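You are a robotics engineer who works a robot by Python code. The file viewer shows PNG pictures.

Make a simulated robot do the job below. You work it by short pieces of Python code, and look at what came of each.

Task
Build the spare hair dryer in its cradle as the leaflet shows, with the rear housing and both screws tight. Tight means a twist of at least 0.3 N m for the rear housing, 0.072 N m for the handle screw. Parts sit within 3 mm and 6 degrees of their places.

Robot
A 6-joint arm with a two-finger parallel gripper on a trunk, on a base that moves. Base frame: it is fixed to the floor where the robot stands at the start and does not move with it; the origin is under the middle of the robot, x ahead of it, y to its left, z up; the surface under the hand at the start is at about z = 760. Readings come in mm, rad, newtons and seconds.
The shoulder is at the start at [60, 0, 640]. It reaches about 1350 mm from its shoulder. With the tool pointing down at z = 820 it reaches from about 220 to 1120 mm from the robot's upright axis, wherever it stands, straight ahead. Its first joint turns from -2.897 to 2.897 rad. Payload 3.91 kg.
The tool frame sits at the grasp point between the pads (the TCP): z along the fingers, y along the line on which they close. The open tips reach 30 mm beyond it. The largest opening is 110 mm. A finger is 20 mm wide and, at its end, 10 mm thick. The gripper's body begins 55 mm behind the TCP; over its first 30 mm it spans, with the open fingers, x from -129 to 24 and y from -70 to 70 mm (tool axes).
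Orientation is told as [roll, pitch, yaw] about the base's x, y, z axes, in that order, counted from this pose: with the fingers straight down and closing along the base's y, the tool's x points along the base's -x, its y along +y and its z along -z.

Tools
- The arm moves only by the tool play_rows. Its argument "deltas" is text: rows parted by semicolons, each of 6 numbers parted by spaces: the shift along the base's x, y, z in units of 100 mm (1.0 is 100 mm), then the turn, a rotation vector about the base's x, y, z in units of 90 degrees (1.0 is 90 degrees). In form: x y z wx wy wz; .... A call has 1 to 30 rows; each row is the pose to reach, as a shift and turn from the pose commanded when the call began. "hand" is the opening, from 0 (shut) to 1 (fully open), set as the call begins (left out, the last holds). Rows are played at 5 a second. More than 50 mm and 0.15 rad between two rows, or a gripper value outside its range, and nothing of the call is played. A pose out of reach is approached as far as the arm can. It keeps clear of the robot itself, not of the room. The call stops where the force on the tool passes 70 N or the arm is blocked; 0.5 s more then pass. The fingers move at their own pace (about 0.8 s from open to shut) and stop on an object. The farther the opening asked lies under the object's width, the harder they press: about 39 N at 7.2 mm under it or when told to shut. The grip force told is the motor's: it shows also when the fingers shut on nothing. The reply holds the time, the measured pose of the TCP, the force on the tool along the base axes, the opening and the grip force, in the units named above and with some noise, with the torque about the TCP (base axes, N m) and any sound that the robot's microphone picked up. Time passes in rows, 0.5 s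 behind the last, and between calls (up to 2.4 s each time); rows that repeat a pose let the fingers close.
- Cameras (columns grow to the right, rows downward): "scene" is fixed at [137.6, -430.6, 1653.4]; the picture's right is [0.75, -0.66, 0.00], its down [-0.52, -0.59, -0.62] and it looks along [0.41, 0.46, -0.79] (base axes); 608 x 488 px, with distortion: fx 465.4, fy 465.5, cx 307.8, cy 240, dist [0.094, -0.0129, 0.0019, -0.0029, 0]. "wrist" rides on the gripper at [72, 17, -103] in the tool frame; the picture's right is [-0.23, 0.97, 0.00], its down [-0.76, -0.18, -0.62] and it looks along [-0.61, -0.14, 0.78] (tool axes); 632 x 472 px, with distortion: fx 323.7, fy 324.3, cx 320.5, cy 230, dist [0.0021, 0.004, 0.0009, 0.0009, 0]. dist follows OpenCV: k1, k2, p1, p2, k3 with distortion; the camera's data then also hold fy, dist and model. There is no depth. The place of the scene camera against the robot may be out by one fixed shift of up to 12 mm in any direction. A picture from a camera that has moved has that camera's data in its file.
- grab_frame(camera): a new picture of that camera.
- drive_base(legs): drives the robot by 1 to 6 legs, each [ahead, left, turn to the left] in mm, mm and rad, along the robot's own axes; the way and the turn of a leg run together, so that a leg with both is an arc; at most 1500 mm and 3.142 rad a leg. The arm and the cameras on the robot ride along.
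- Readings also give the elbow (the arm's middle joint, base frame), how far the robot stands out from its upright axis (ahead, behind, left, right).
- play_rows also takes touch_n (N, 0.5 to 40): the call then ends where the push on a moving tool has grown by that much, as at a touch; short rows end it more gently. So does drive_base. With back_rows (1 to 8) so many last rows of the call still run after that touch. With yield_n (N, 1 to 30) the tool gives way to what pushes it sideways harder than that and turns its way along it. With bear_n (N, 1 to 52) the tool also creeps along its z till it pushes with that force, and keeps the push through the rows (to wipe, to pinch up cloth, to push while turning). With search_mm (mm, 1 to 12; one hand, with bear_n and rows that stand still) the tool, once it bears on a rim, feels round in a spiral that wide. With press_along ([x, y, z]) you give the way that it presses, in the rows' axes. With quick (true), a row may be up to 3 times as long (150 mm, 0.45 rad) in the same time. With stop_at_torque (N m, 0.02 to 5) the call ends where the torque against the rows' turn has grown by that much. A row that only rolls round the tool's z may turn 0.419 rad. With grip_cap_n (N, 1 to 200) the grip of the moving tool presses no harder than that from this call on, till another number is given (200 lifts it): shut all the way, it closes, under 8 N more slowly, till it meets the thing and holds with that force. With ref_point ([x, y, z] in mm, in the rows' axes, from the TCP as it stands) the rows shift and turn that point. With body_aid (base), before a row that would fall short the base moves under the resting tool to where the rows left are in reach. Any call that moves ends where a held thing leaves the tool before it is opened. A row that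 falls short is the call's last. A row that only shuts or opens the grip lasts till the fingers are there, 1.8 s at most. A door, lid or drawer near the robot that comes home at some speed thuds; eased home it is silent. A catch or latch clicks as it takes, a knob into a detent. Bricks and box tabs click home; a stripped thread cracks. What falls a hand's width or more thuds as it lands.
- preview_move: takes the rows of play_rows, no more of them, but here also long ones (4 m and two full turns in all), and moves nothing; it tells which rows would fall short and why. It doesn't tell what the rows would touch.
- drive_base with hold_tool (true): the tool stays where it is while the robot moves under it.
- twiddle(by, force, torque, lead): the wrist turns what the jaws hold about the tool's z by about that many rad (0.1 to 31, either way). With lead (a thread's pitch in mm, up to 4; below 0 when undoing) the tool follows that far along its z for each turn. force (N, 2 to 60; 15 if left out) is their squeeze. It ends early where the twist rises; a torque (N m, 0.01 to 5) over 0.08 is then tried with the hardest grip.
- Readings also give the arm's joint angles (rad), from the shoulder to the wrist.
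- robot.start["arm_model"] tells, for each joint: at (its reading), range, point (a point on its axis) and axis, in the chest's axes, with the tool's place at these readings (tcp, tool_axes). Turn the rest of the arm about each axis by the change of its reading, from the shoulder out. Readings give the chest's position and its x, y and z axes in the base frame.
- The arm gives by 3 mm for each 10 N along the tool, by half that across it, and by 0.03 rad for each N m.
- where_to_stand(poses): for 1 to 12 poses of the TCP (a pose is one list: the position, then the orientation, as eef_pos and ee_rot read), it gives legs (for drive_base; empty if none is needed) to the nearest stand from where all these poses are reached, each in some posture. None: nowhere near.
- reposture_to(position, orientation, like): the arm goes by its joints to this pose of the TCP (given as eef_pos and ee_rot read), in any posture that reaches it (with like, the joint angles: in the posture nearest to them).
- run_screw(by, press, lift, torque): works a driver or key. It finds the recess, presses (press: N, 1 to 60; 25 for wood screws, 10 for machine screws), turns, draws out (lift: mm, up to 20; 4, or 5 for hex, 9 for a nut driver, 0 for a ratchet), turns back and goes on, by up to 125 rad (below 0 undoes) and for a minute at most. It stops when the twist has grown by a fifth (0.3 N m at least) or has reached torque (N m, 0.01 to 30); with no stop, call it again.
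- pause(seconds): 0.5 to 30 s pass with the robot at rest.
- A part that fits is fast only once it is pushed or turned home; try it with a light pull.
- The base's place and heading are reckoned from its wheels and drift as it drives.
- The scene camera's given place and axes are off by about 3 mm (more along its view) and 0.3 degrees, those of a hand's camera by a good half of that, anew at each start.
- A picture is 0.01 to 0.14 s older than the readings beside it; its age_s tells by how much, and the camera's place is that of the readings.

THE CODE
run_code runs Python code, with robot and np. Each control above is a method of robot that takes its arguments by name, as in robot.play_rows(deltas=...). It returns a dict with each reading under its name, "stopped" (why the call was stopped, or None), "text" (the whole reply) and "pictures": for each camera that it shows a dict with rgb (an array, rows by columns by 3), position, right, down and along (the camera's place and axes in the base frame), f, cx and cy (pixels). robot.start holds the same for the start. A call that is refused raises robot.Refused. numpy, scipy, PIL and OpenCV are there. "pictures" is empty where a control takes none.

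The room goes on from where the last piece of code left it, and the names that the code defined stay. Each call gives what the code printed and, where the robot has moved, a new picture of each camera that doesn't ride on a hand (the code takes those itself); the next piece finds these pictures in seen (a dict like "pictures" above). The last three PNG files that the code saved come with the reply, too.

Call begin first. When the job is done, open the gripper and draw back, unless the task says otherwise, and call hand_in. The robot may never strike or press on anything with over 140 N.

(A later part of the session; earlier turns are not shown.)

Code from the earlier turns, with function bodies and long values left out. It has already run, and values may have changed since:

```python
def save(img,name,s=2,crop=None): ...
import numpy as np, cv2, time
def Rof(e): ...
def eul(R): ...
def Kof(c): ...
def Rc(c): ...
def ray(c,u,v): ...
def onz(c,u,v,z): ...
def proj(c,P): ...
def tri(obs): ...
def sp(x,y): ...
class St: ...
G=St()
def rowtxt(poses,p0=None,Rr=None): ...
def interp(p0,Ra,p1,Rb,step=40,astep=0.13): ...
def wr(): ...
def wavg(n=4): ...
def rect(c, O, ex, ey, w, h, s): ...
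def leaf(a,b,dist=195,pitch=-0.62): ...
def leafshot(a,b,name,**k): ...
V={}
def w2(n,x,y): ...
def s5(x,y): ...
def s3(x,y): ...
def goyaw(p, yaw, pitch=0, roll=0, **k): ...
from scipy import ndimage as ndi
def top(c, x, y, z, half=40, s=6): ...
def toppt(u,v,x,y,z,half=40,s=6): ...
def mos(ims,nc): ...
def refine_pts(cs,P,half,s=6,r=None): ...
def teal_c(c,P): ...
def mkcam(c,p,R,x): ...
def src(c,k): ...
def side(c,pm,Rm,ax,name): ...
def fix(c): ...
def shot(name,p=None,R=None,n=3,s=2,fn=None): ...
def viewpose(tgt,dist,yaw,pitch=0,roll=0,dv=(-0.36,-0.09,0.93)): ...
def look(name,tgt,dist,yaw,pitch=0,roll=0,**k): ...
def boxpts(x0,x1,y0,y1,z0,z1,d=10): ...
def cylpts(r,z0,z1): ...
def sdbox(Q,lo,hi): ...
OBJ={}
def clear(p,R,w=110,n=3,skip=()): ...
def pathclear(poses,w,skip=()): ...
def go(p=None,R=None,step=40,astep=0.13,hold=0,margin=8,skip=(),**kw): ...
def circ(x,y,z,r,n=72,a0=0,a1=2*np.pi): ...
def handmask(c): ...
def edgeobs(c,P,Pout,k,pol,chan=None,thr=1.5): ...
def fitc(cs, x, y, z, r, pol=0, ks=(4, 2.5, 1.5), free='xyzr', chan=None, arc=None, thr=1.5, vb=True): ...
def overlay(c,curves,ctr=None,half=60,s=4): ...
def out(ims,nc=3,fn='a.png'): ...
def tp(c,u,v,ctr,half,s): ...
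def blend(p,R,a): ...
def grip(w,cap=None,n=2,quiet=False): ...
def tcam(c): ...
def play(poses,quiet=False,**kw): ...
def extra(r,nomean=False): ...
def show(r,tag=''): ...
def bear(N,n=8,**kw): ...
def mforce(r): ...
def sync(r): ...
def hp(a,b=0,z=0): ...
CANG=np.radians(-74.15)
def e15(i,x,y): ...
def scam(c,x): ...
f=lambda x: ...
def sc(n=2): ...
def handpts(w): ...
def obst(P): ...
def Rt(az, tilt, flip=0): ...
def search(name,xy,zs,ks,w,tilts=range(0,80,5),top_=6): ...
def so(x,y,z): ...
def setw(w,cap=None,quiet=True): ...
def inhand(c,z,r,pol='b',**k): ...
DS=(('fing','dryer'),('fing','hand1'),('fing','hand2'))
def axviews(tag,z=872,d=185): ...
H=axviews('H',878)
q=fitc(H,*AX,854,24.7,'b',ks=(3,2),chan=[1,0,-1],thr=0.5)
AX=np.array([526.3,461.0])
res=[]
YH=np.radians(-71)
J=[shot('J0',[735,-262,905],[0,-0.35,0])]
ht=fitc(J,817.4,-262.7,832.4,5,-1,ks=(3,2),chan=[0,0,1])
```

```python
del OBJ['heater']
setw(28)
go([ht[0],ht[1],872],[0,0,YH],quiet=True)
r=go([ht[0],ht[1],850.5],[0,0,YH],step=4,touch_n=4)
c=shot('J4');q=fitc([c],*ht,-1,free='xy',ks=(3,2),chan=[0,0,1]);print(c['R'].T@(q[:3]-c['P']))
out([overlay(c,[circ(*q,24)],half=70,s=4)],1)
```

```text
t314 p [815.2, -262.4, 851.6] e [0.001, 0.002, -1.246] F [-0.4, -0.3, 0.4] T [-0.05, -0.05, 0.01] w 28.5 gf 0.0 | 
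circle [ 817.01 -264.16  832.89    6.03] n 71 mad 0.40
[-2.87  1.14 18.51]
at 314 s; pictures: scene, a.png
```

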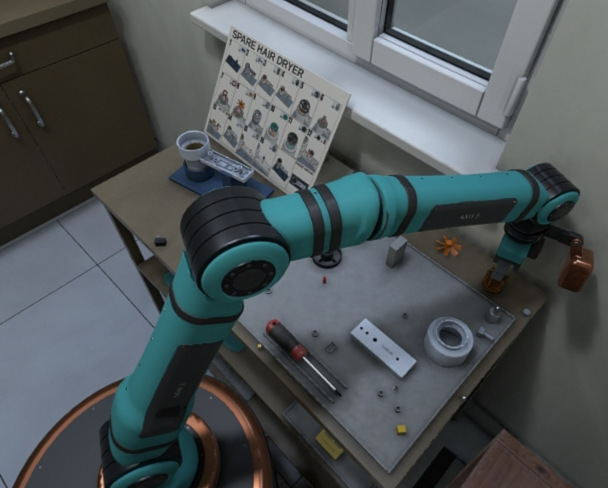

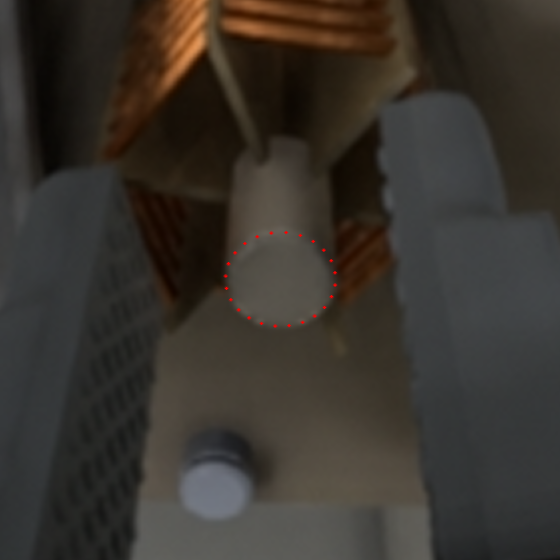

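```python
def servo(meas,tol=0.6,n=4,gain=0.85,skip=DS,want=(0,0)):
    # meas(c)-> point in base frame seen in shot c; bring it on the tool's axis (want = tool xy)
    a=G.alpha;G.alpha=0
    for i in range(n+1):
        c=shot('sv',n=2);d=c['R'].T@(meas(c)-c['P']);e_=d[:2]-want
        print('  servo',d)
        if np.linalg.norm(e_)<tol or i==n: break
        go(G.p+G.R@np.r_[e_*gain,0],hold=1,quiet=True,skip=skip)
    G.alpha=a
    return c,d
c,d=servo(lambda c:fitc([c],*ht,-1,free='xy',ks=(4,2),chan=[0,0,1],vb=False)[:3],tol=0.9)
grip(0,18,n=6)
c=shot('J5');inhand(c,-18.5,6.03,-1,free='xy',ks=(4,2),chan=[0,0,1])
r=go(G.p+[0,0,14],step=5,touch_n=8)
r=go(G.p+[-50,0,40],step=15)
r=go([700,-240,980],hold=1)
c=shot('J6',fn='a.png');t=tcam(c);q=inhand(c,-18.5,6.03,-1,free='xy',ks=(4,2),chan=[0,0,1])
out([top(t,0,0,-33.5,32,10),overlay(t,[circ(*q,24),circ(0,0,-91,22.4),circ(0,0,-33.5,22.4)],half=80,s=4)],2,'b.png')
```

```text
servo [-2.89  1.13 18.51]
  servo [ 1.68 -0.1  18.27]
  servo [-0.3  -0.02 17.85]
 t318 p [815.5, -263.8, 850.7] e [0.0, 0.004, -1.243] F [0.3, 0.8, 0.4] T [0.03, 0.02, 0.02] w 11.3 gf 17.6 | mean force: [0.15, -0.1, -0.02]
circle [ -0.02   0.99 -18.5    6.03] n 12 mad 0.49
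 t319 p [816.7, -263.7, 865.3] e [-0.002, 0.006, -1.24] F [-0.7, 0.2, -0.4] T [-0.01, 0.03, -0.02] w 11.3 gf 17.1 | 
 t321 p [765.9, -263.1, 905.2] e [0.0, 0.005, -1.244] F [-0.1, -0.3, -1.5] T [0.01, -0.02, 0.02] w 11.3 gf 17.5 | 
 t322 p [700.6, -240.9, 978.1] e [0.0, 0.003, -1.244] F [0.5, -0.3, -0.4] T [0.0, 0.01, -0.03] w 11.3 gf 17.1 | 
circle [ -0.13   1.66 -18.5    6.03] n 12 mad 0.35
at 322 s; pictures: scene, a.png, b.png
```

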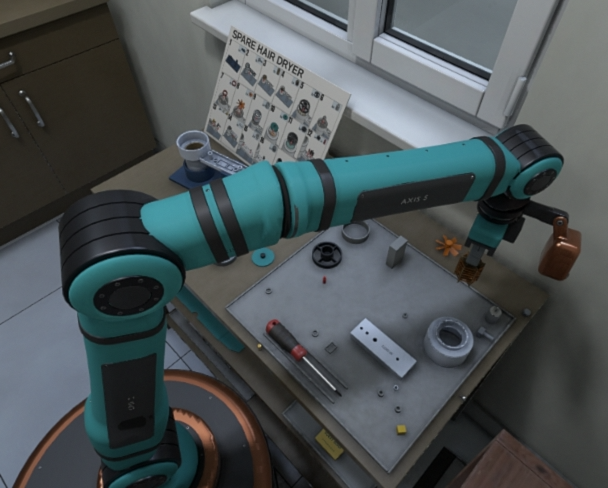

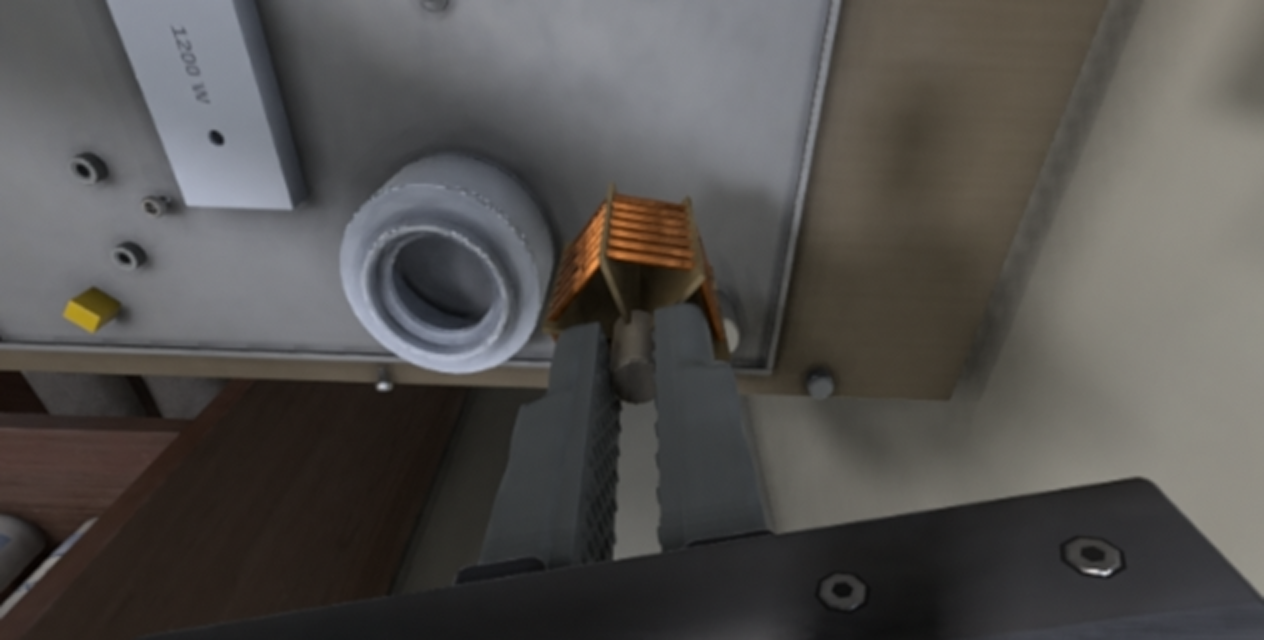

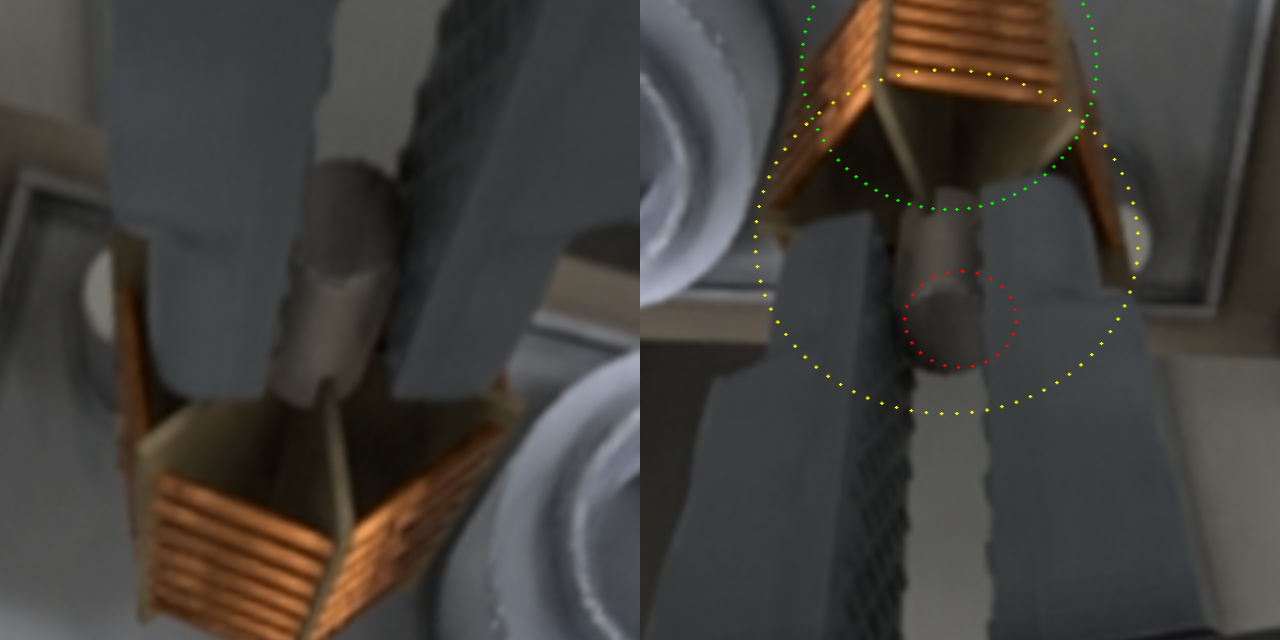

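```python
V['tt']=t
for (u,v),z in (((612,185),-90.7),((689,198),-90.7),((601,262),-33.5),((706,279),-33.5)):
    P=onz(*w2('tt',u,v),z);print(P,np.hypot(*P[:2]),np.degrees(np.arctan2(P[1],P[0])))
YH2=np.radians(-81.3)
go([600,0,1010],quiet=True);go([*AX,1005],[0,0,YH2],quiet=True)
go([*AX,962],quiet=True,hold=1)
rimm=lambda c:fitc([c],*AX,880.4,38.25,'b',free='xy',vb=False)[:3]
c=shot('K0',fn='a.png');print(c['R'].T@(rimm(c)-c['P']),c['P'],eul(c['R']))
t=tcam(c)
out([overlay(t,[circ(0,0,-91,22.4),circ(0,0,-33.5,22.4)],half=80,s=5)],1,'b.png')
```

```text
[-21.   -2.6 -90.7] 21.16197785274562 -172.95560283216443
[-12.51  18.13 -90.7 ] 22.02066657936335 124.60222258523933
[-21.13  -2.88 -33.5 ] 21.329075802521118 -172.23609565694187
[-12.21  18.55 -33.5 ] 22.212364930140716 123.35453303222125
[ 0.79  2.58 81.77] [525.3  459.19 962.18] [-0.01 -0.   -1.41]
at 329 s; pictures: scene, a.png, b.png
```

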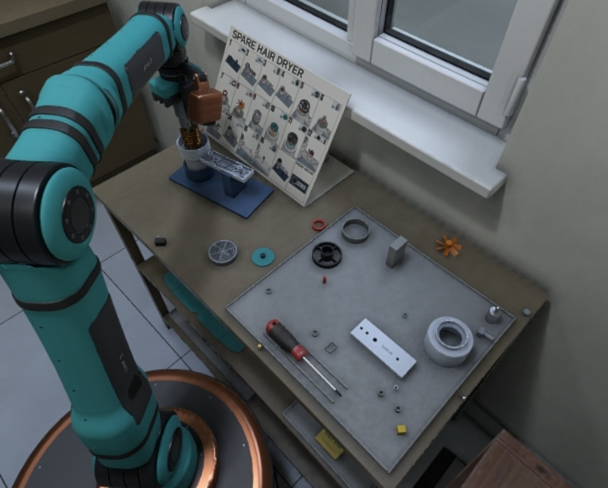

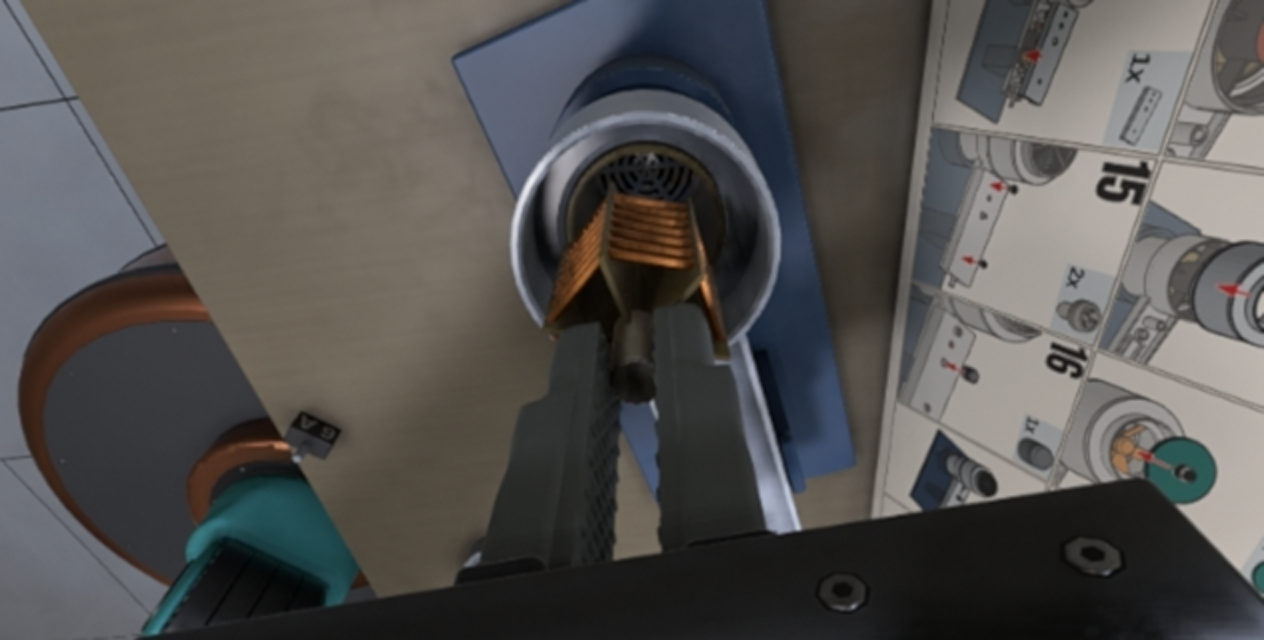

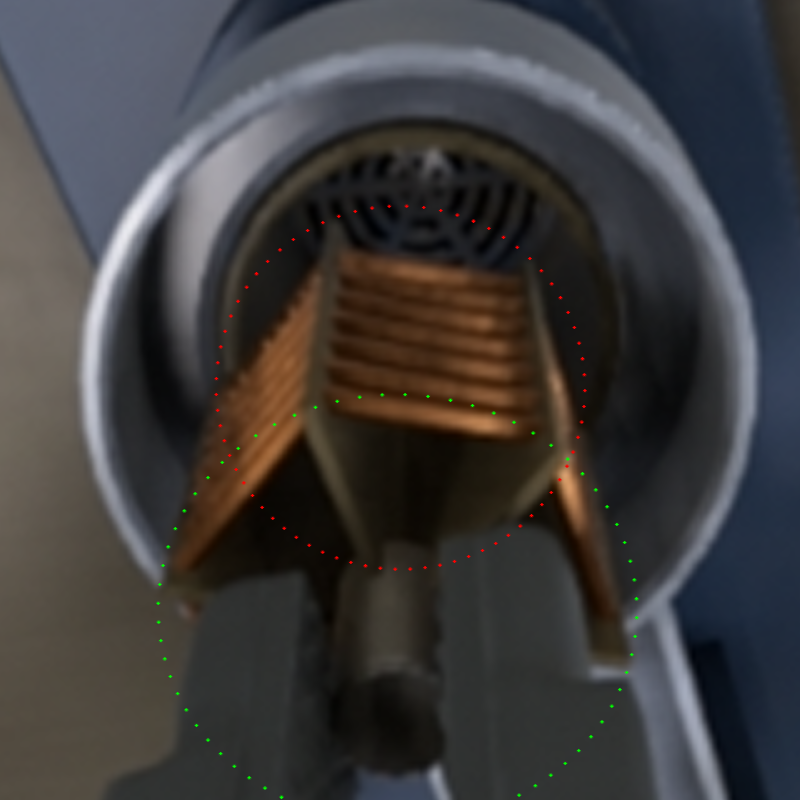

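```python
go([*AX,953],[0,0,YH2],quiet=True,hold=1)
c,d=servo(rimm,want=(-0.5,0),tol=0.8);print(eul(c['R'])*1000)
r=go([G.p[0],G.p[1],930],step=2.5,touch_n=4,skip=DS)
if not r['stopped']: r=go([G.p[0],G.p[1],860],step=4,touch_n=5,skip=DS)
c=shot('K1',fn='a.png')
```

```text
servo [-0.52  1.52 70.79]
  servo [-0.8  -0.33 71.66]
[    2.54    -1.54 -1419.55]
 t333 p [527.5, 462.2, 930.1] e [0.002, -0.003, -1.42] F [-0.3, 0.2, -0.3] T [-0.01, -0.02, 0.0] w 11.3 gf 17.3 | 
 t337 p [528.0, 461.6, 869.3] e [0.002, -0.003, -1.42] F [0.2, 0.7, 0.1] T [0.03, -0.01, 0.01] w 11.3 gf 17.2 | stopped in row 18: TOUCH
at 337 s; pictures: scene, a.png
```

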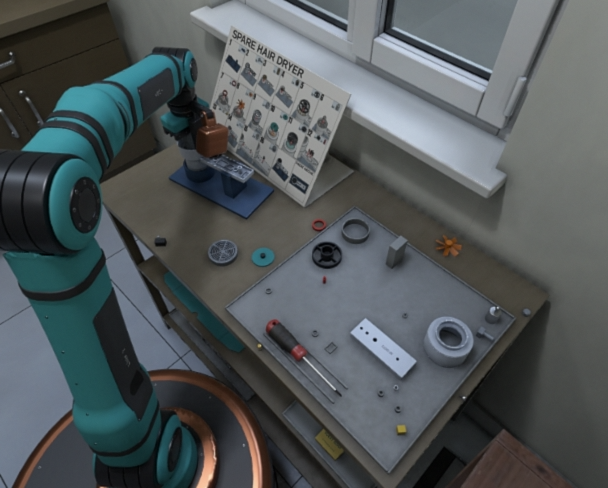

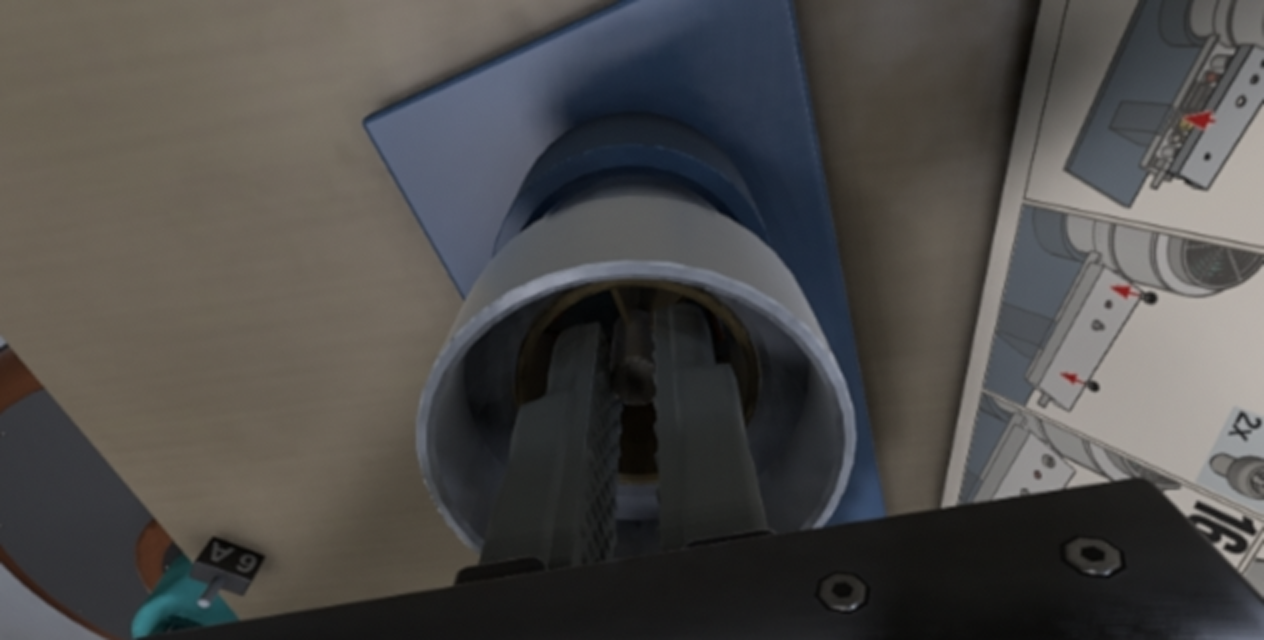

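```python
r=bear(8,6)
go(G.p+[0,0,2.3],skip=DS,quiet=True)
setw(18,quiet=False)
r=go(G.p+[0,0,30],step=8,skip=DS,touch_n=5)
r=go([*AX,950],step=20,skip=DS,quiet=True);setw(100,200)
H=axviews('H',878)
q=fitc(H,*AX,851,6,-1,ks=(3,2),chan=[0,0,1],thr=0.5)
out([top(c,*AX,836,40,6) for c in H],3)
go([560,200,1000],[0,0,0.4],quiet=True)
M=[look('M0',[594,35,785],165,0,0.2),look('M1',[594,35,785],170,-1.3,0.1),look('M2',[594,35,785],170,1.2,0.1),look('M3',[594,35,785],190,0,-0.3)]
out([overlay(c,[np.array([[594,35,778]])],half=100,s=3) for c in M],2,'b.png')
```

```text
t338 p [527.6, 461.4, 869.0] e [0.004, -0.001, -1.42] F [0.3, -0.1, 8.0] T [-0.03, 0.02, -0.01] w 11.3 gf 17.4 | mean force: [0.23, -0.28, 6.92]
 t339 p [526.7, 461.1, 869.0] e [0.002, -0.003, -1.42] F [-0.2, 0.0, 0.0] T [-0.02, -0.02, 0.03] w 17.9 gf 0.0 | mean force: [-0.01, 0.0, 0.63]
 t341 p [528.2, 459.3, 898.7] e [0.002, -0.003, -1.42] F [-0.7, 0.3, -0.5] T [-0.02, 0.02, 0.0] w 17.9 gf 0.0 | 
circle [526.53 461.33 850.37   5.79] n 216 mad 0.53
at 364 s; pictures: scene, a.png, b.png
```

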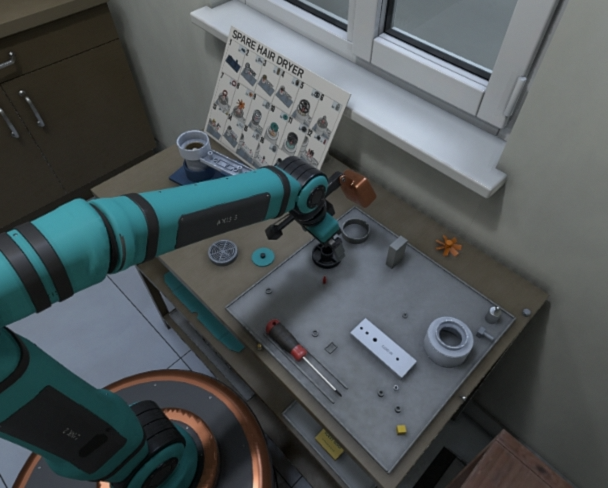

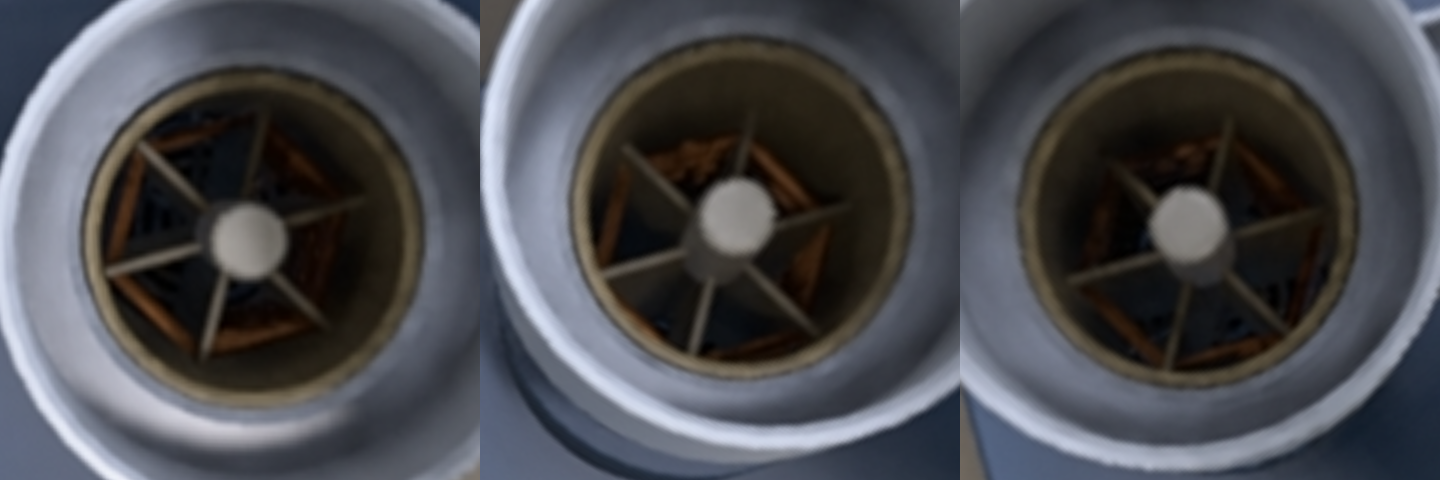

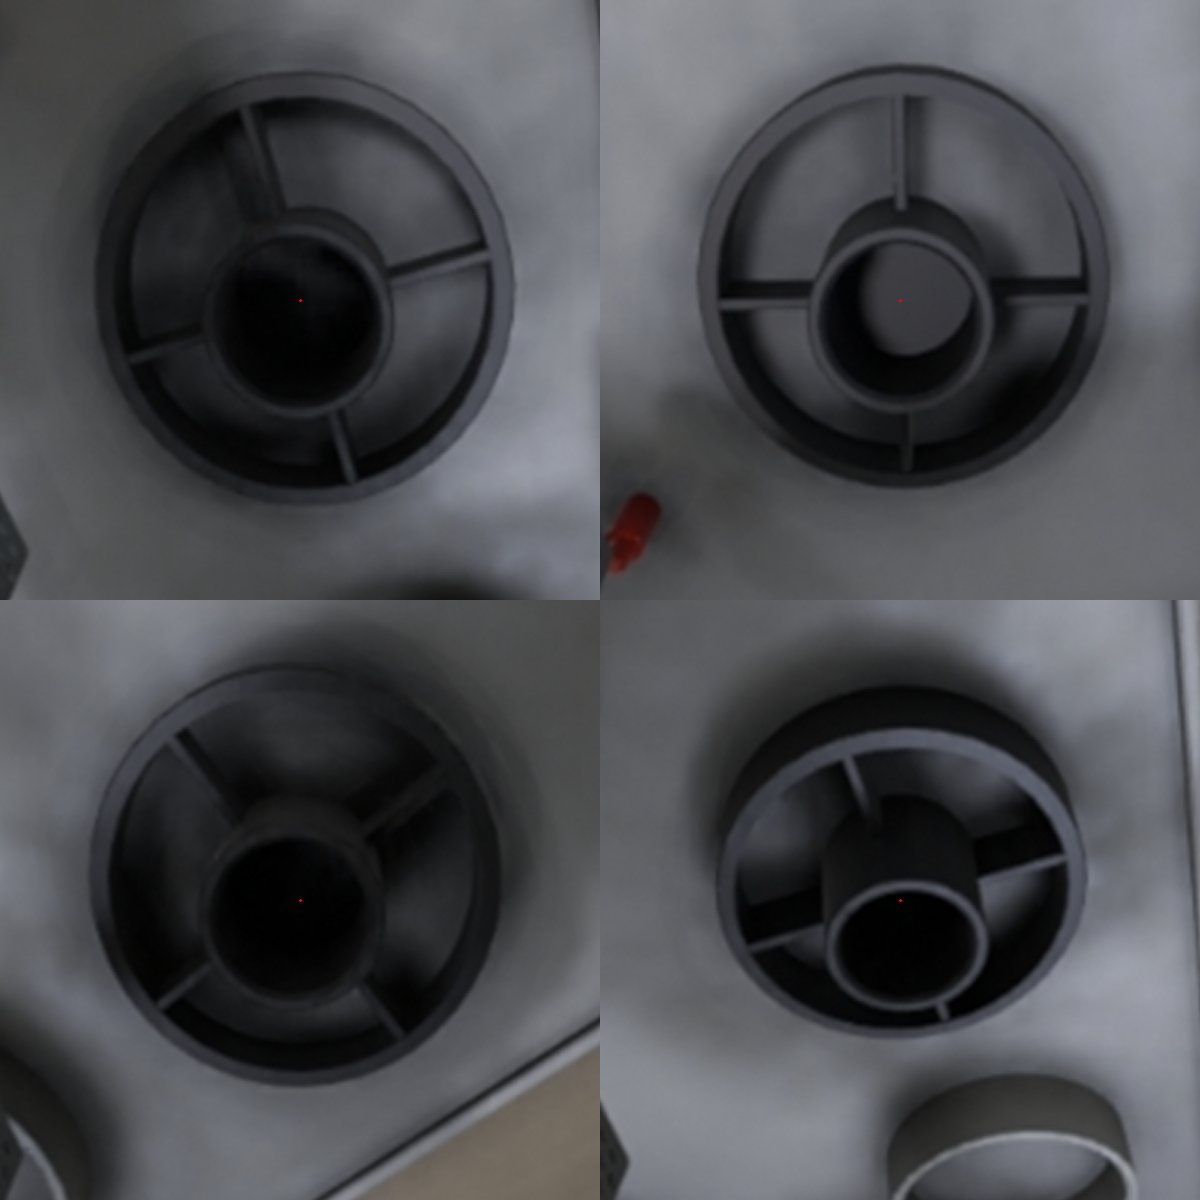

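```python
def ov(c,ctr,u,v,half,s):
    uv=proj(c,ctr)[0]; return (c,uv[0]-half+u/s,uv[1]-half+v/s)
ct=[594,35,778]
P,rs=tri([ov(M[0],ct,298,321,100,3),ov(M[1],ct,301,319,100,3),ov(M[2],ct,290,318,100,3),ov(M[3],ct,306,345,100,3)]);print(P,rs)
cup=fitc(M,*P,13.3,'b',ks=(3,2),thr=0.3)
mr=fitc(M,P[0],P[1],777,35.3,1,ks=(4,2),arc='far')
sp_=[]
for obs in ([(0,245,108),(1,721-600,304),(2,403,1036-600),(3,846-600,757-600)],[(0,488,255),(1,900-600,97),(2,157,1008-600),(3,1066-600,857-600)],[(0,354,481),(1,1089-600,299),(2,168,738-600),(3,946-600,1020-600)],[(0,129,360),(1,908-600,468),(2,447,783-600),(3,750-600,948-600)]):
    P,rs=tri([ov(M[i],ct,u,v,100,3) for i,u,v in obs]);sp_.append(P);print(P,np.abs(rs).max())
print(np.degrees(np.arctan2(*(sp_[2]-sp_[0])[[1,0]])),np.degrees(np.arctan2(*(sp_[1]-sp_[3])[[1,0]])))
out([overlay(c,[circ(*cup),circ(*mr)],half=90,s=3) for c in M],2,'b.png')
```

```text
[594.99  34.88 789.38] [array([-0.6, -0.4]), array([1. , 0.6]), array([0.8, 1.4]), array([-0.6, -0.6])]
circle [594.88  34.82 791.28  13.97] n 281 mad 0.59
circle [595.01  34.78 774.32  36.66] n 146 mad 0.71
[567.9   41.37 806.44] 48.6
[602.83  59.2  774.63] 59.2
[618.09  28.78 779.67] 70.6
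[581.39  18.02 811.47] 49.8
-14.087431885541662 62.50429620432076
at 364 s; pictures: b.png
```

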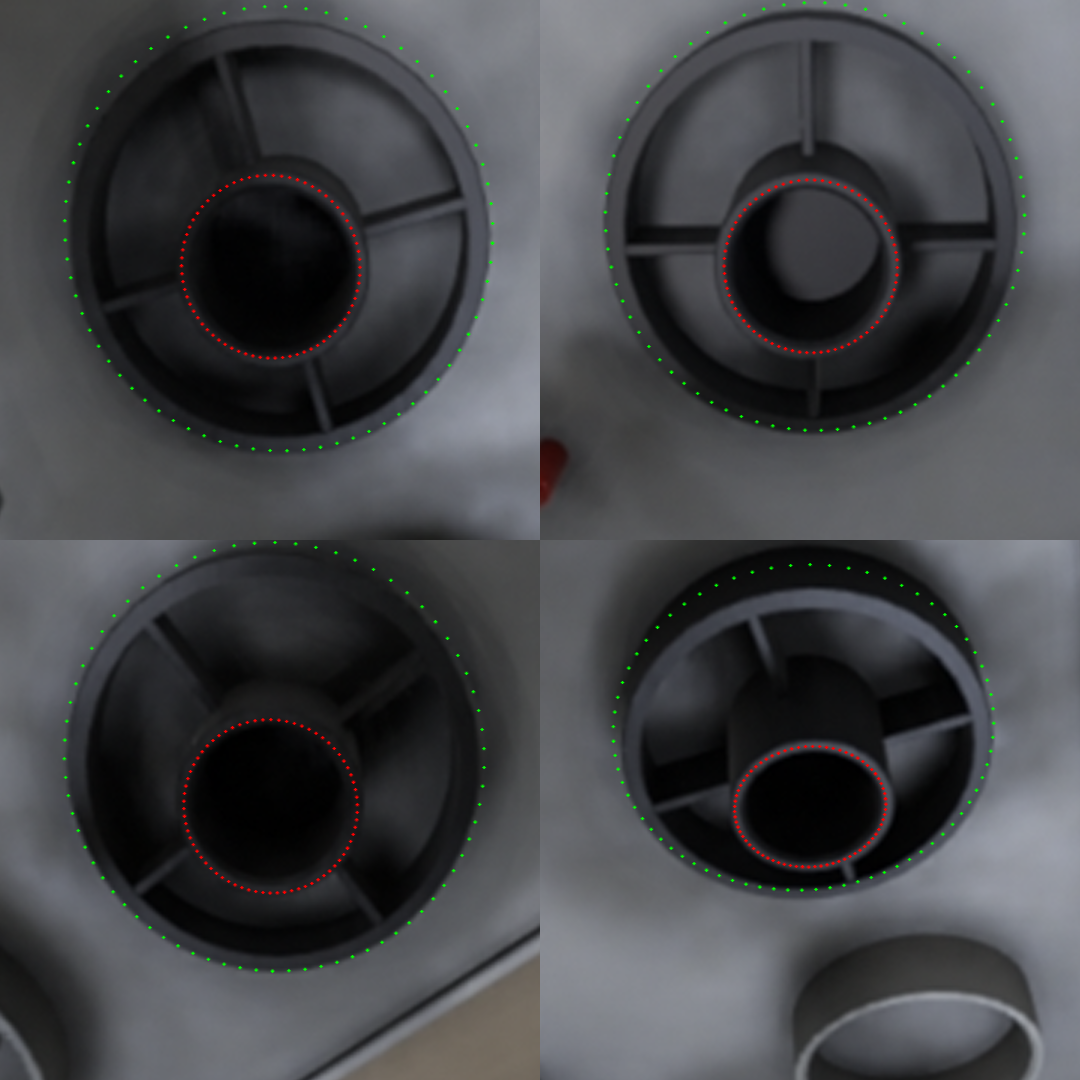

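```python
def polar_ang(c,ctr,r0,r1,nfold,pol=1):
    a=np.radians(np.arange(0,360,0.5));rr=np.linspace(r0,r1,12)
    P=np.array(ctr)+np.stack([np.outer(np.cos(a),rr),np.outer(np.sin(a),rr),np.zeros((720,12))],-1)
    uv=proj(c,P.reshape(-1,3));g=c['rgb'].astype(float).mean(2)
    v=ndi.map_coordinates(g,[uv[:,1],uv[:,0]],order=1).reshape(720,12).mean(1)
    v=ndi.gaussian_filter1d(v,2,mode='wrap')-ndi.gaussian_filter1d(v,8,mode='wrap')
    v=v.reshape(nfold,-1).sum(0) if 720%nfold==0 else v
    return (pol*v).argmax()*0.5
out([top(c,cup[0],cup[1],778.5,40,5) for c in M],4)
print([polar_ang(c,[cup[0],cup[1],778.5],20,30,4) for c in M])
mr=fitc(M,cup[0],cup[1],778.5,31.8,0,ks=(3,2))
```

```text
[np.float64(3.5), np.float64(4.0), np.float64(3.0), np.float64(3.5)]
circle [594.87  34.82 779.06  31.88] n 270 mad 0.57
at 364 s; pictures: a.png
```

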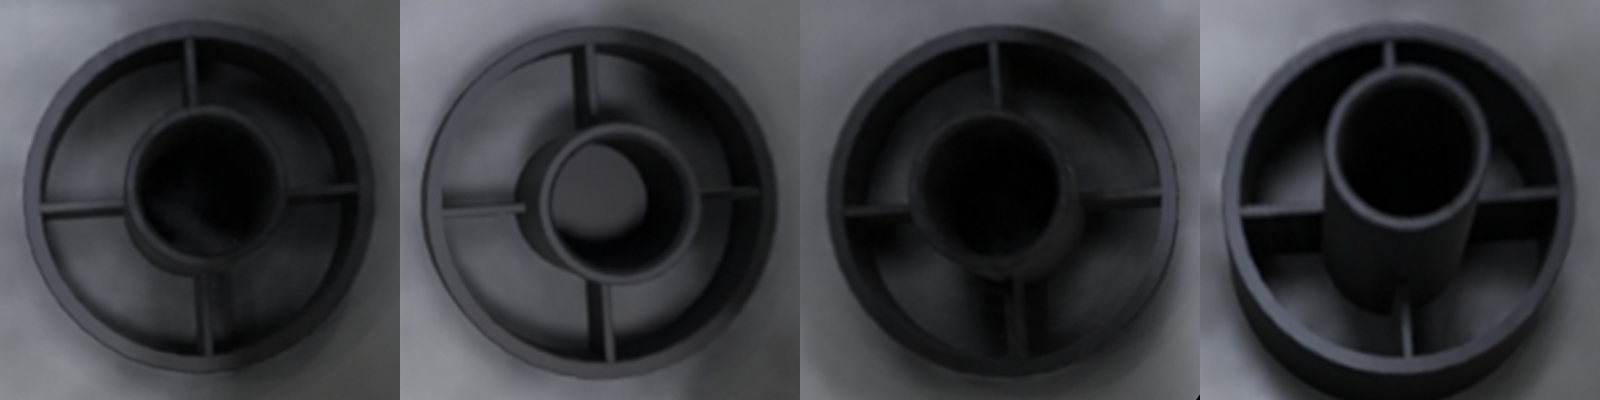

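```python
del OBJ['mount']
YM=np.radians(-41.5)
go([cup[0],cup[1],880],[0,0,YM],quiet=True,hand=38/110);setw(38)
go([cup[0],cup[1],828],quiet=True,step=15)
cm=lambda c:fitc([c],*cup,'b',free='xy',ks=(4,2),thr=0.3,vb=False)[:3]
c,d=servo(cm,tol=0.9)
r=go([G.p[0],G.p[1],808.5],step=3,touch_n=4)
c,d=servo(cm,tol=1.0,n=1)
grip(0,20,n=6)
c=shot('M5');inhand(c,-d[2],13.97,'b',free='xy',ks=(3,2),thr=0.3)
r=go(G.p+[0,0,15],step=5,touch_n=8)
r=go(G.p+[0,0,80],hold=1)
c=shot('M6',fn='a.png');t=tcam(c);q=inhand(c,-d[2],13.97,'b',free='xy',ks=(3,2),thr=0.3);q2=inhand(c,-d[2]-12.2,31.88,0,free='xyz',ks=(3,2),thr=0.5)
out([overlay(t,[circ(*q),circ(*q2)],half=90,s=4)],1,'b.png');dM=d.copy()
```

```text
servo [-2.34 -1.16 35.09]
  servo [ 0.25  0.35 35.25]
 t370 p [596.4, 31.6, 808.4] e [-0.001, -0.002, -0.72] F [0.3, 0.5, 0.2] T [0.02, 0.01, 0.01] w 37.7 gf 0.1 | 
  servo [ 0.96  0.86 16.96]
  servo [-0.12  0.04 17.87]
 t372 p [595.8, 33.5, 808.8] e [-0.003, -0.001, -0.72] F [0.3, 0.1, 0.2] T [-0.03, -0.03, -0.04] w 29.2 gf 18.3 | mean force: [0.05, 0.02, 0.22]
circle [ -0.17  -0.64 -17.87  13.97] n 44 mad 0.27
 t373 p [595.5, 34.0, 824.6] e [-0.003, -0.001, -0.72] F [-0.5, -0.2, -0.5] T [-0.01, -0.02, -0.02] w 29.2 gf 18.9 | 
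 t374 p [596.3, 31.6, 904.8] e [-0.003, -0.001, -0.72] F [0.2, -0.3, -1.0] T [0.03, -0.01, -0.01] w 29.2 gf 18.6 | 
circle [ -0.18  -0.75 -17.87  13.97] n 43 mad 0.23
circle [ -1.28  -0.03 -28.79  31.88] n 45 mad 0.15
at 374 s; pictures: scene, a.png, b.png
```

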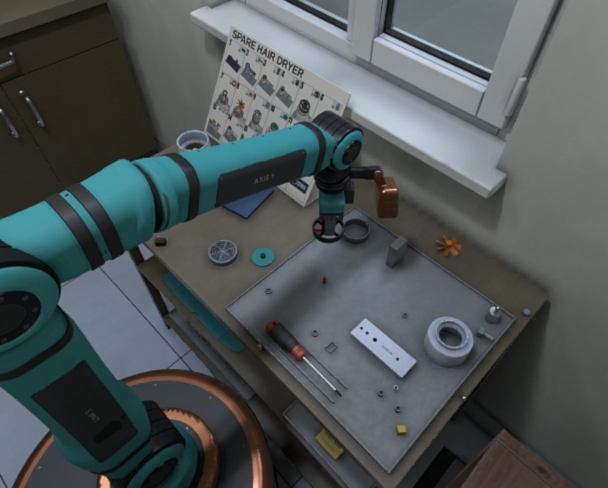

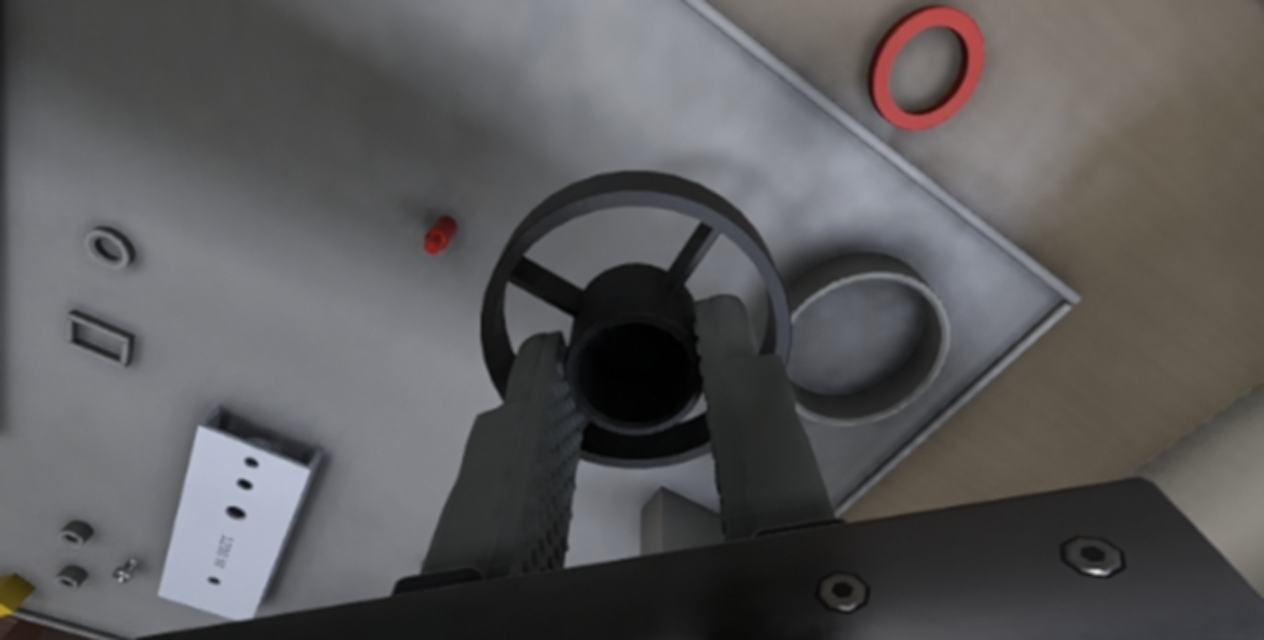

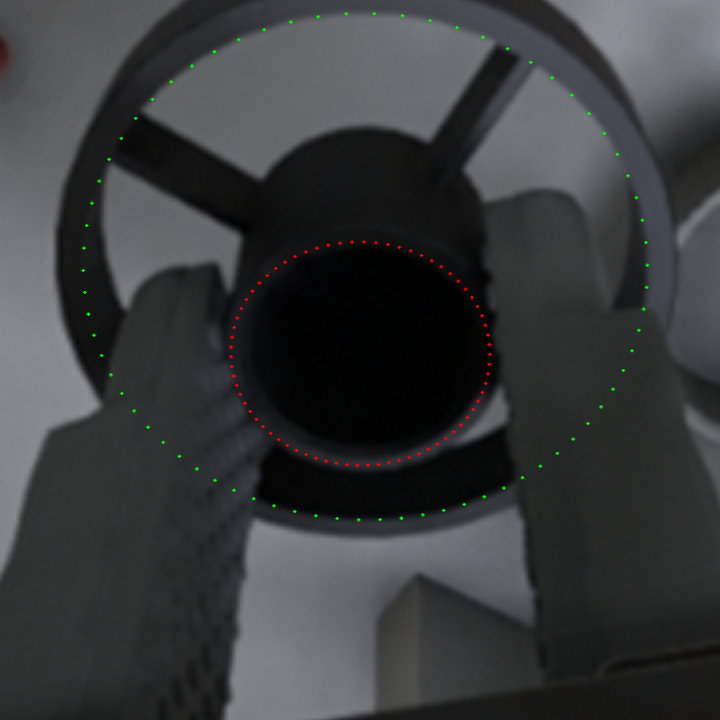

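```python
YM2=np.radians(-28.9)
go([560,150,990],quiet=True);go([*AX,990],[0,0,YM2],quiet=True);go([*AX,932],quiet=True,hold=1,step=20)
rimo=lambda c:fitc([c],*AX,880.4,39.0,-1,free='xy',ks=(4,2),arc='near',vb=False)[:3]
c=shot('N0');print(c['R'].T@(rimm(c)-c['P']),c['R'].T@(rimo(c)-c['P']),c['P'])
out([overlay(c,[circ(*rimo(c),39)],half=110,s=4)],1,'b.png')
```

```text
[ 1.11 -0.19 49.54] [ 0.73 -0.02 49.54] [527.43 461.56 929.94]
at 379 s; pictures: scene, b.png
```

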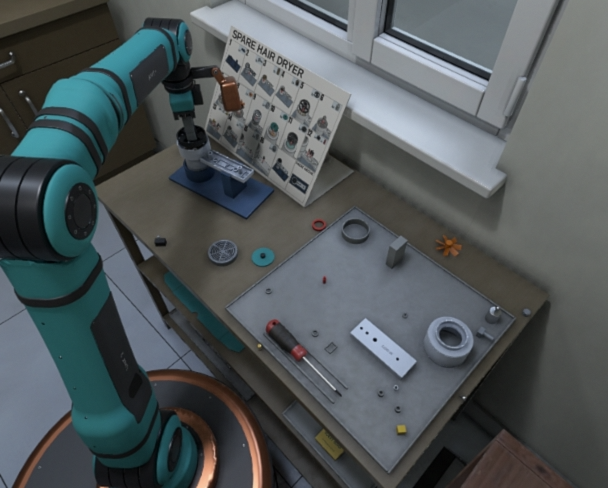

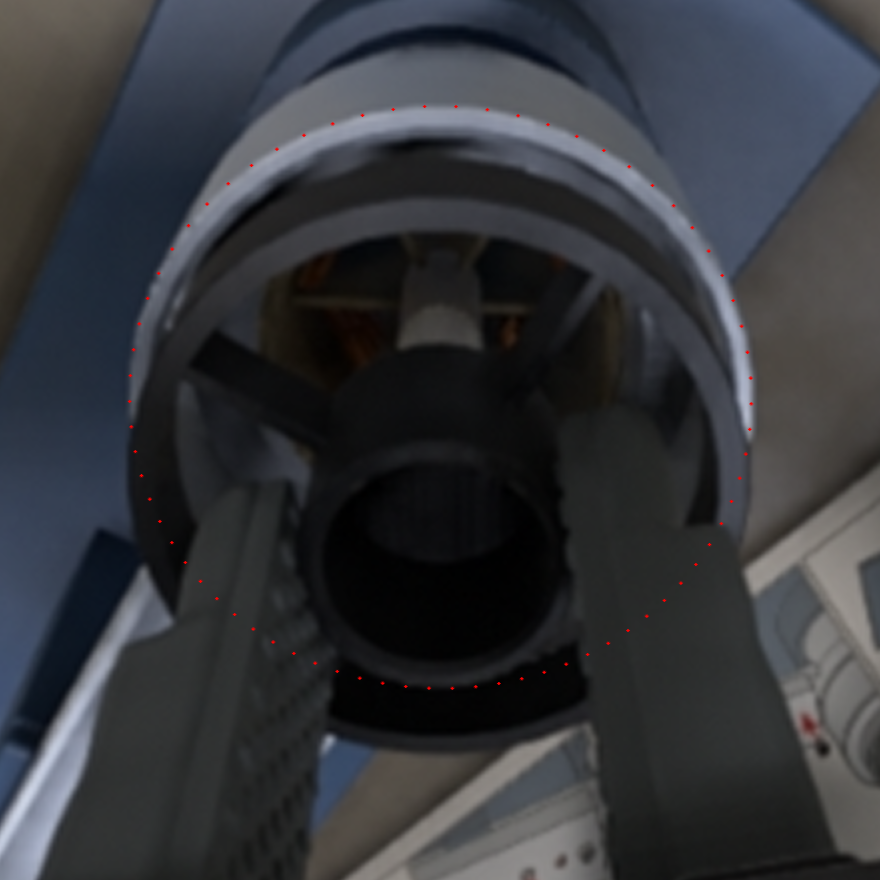

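```python
r=go([G.p[0],G.p[1],892],step=2,touch_n=6,skip=DS)
r=bear(15,8)
c=shot('N1',fn='a.png');print(c['P'])
```

```text
t381 p [527.2, 461.4, 923.7] e [-0.003, 0.002, -0.509] F [-1.0, 0.6, 0.3] T [-0.02, 0.0, 0.0] w 29.2 gf 18.1 | stopped in row 7: TOUCH
 t383 p [525.6, 460.8, 900.2] e [0.001, -0.004, -0.51] F [2.4, 0.0, 5.4] T [-0.04, -0.25, 0.02] w 29.3 gf 19.8 | mean force: [1.72, 0.0, 3.79]
[525.14 461.08 899.45]
at 383 s; pictures: scene, a.png
```

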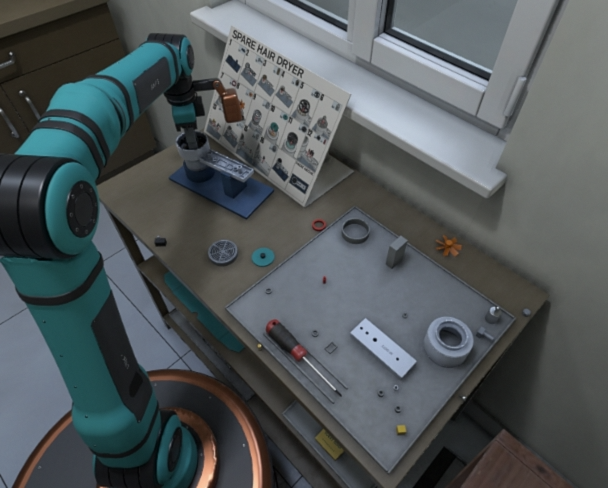

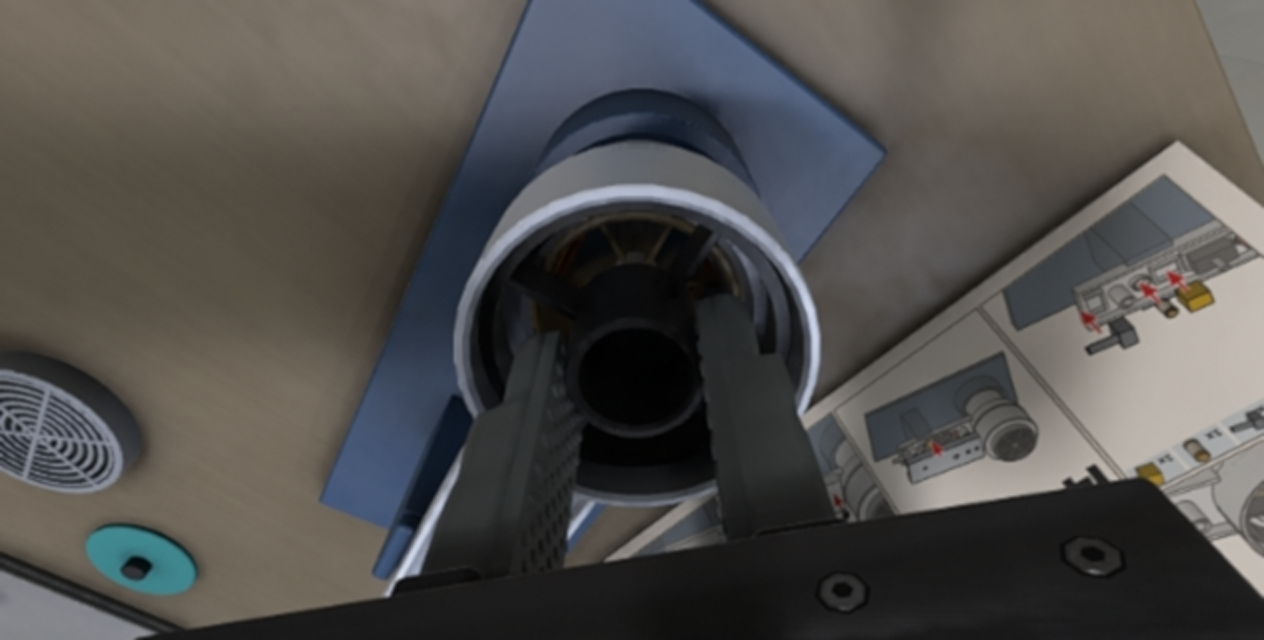

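```python
r=bear(15,8)
go(G.p+[0,0,4],skip=DS,quiet=True)
setw(36,quiet=False)
r=go(G.p+[0,0,25],step=8,skip=DS,touch_n=5)
r=go([*AX,960],step=20,skip=DS,quiet=True);setw(100,200)
H=axviews('H',880)
cupC=fitc(H,*AX,882,13.97,'b',ks=(3,2),thr=0.3);q2=fitc(H,*AX,869.6,31.88,0,ks=(3,2),thr=0.5);q3=fitc(H,*AX,880.4,38.25,'b')
print([polar_ang(c,[*AX,869],20,30,4) for c in H])
out([overlay(c,[circ(*cupC),circ(*q2)],half=90,s=3) for c in H],3)
```

```text
t385 p [525.6, 460.8, 897.6] e [0.001, -0.002, -0.508] F [-1.5, 0.3, 13.9] T [0.01, 0.03, 0.01] w 29.2 gf 18.4 | mean force: [0.4, 0.25, 11.94]
 t387 p [525.6, 460.4, 897.5] e [-0.002, -0.003, -0.508] F [0.4, -0.2, 0.1] T [0.0, 0.0, -0.01] w 36.1 gf 0.1 | mean force: [0.2, 0.15, -0.02]
 t388 p [525.6, 460.7, 920.4] e [-0.002, -0.003, -0.508] F [-0.3, -0.2, -0.7] T [0.03, -0.04, -0.01] w 36.1 gf 0.1 | 
circle [524.46 461.13 882.39  14.07] n 216 mad 0.36
circle [526.82 460.96 871.87  32.33] n 149 mad 0.60
circle [525.08 461.42 880.71  38.31] n 216 mad 0.27
[np.float64(14.0), np.float64(18.0), np.float64(16.0)]
at 396 s; pictures: scene, a.png
```

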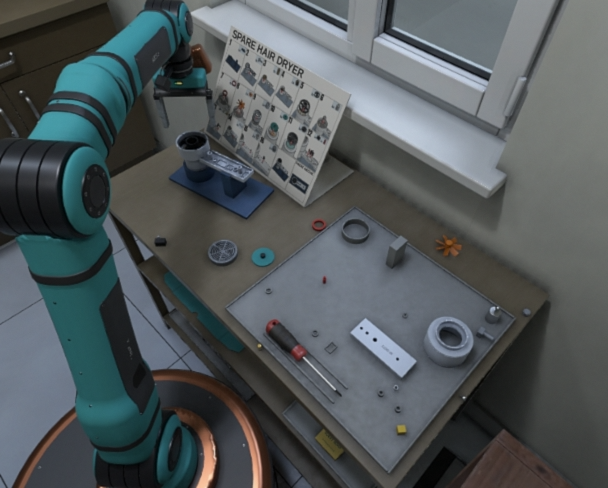

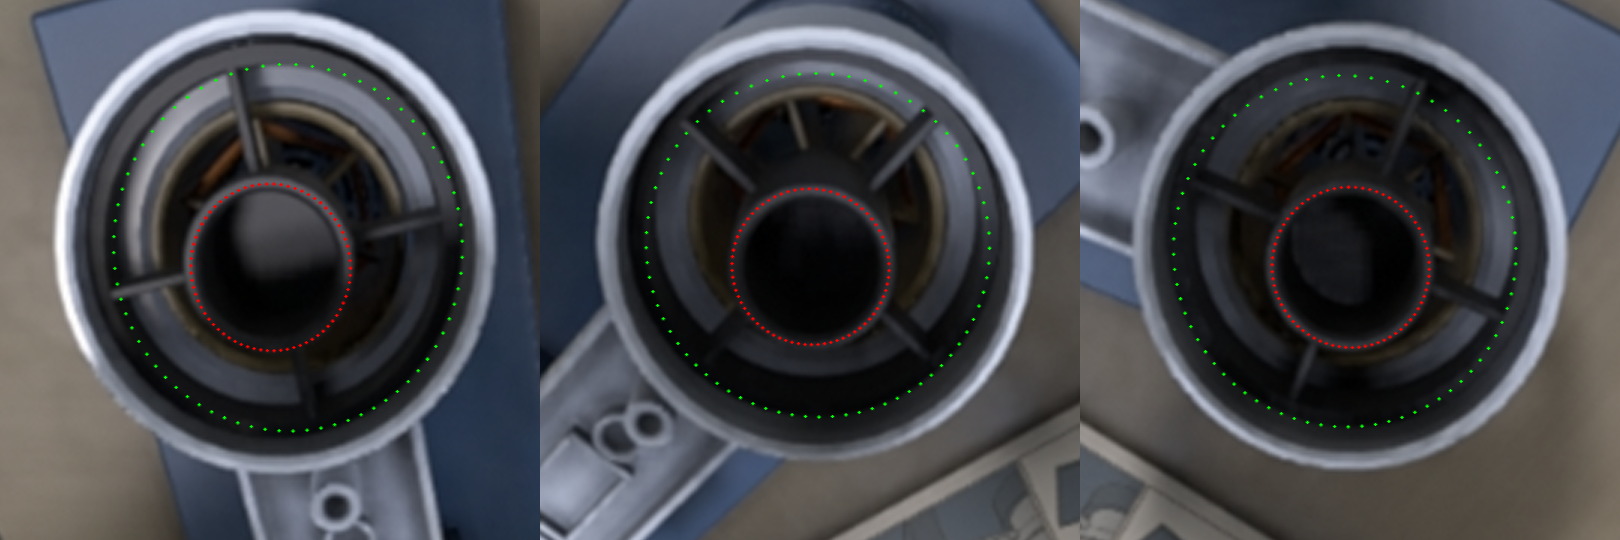

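```python
AX=np.array([525.3,461.3]);OBJ['dryer']=(*AX,40,883)
go(G.p+[0,0,30],quiet=True);go([600,50,1000],[0,0,0],quiet=True);go([700,-290,950],[0,0,-0.3],quiet=True)
tg=[742,-310,800]
Mo=[look('Mo0',tg,190,0,-0.3),look('Mo1',tg,175,-1.3,0.0),look('Mo2',tg,175,-2.0,0.1),look('Mo3',tg,185,-1.3,-0.3)]
out([overlay(c,[np.array([[744.1,-310,812.4]])],half=100,s=3.5) for c in Mo],2,'a.png')
```

```text
at 412 s; pictures: scene, a.png
```

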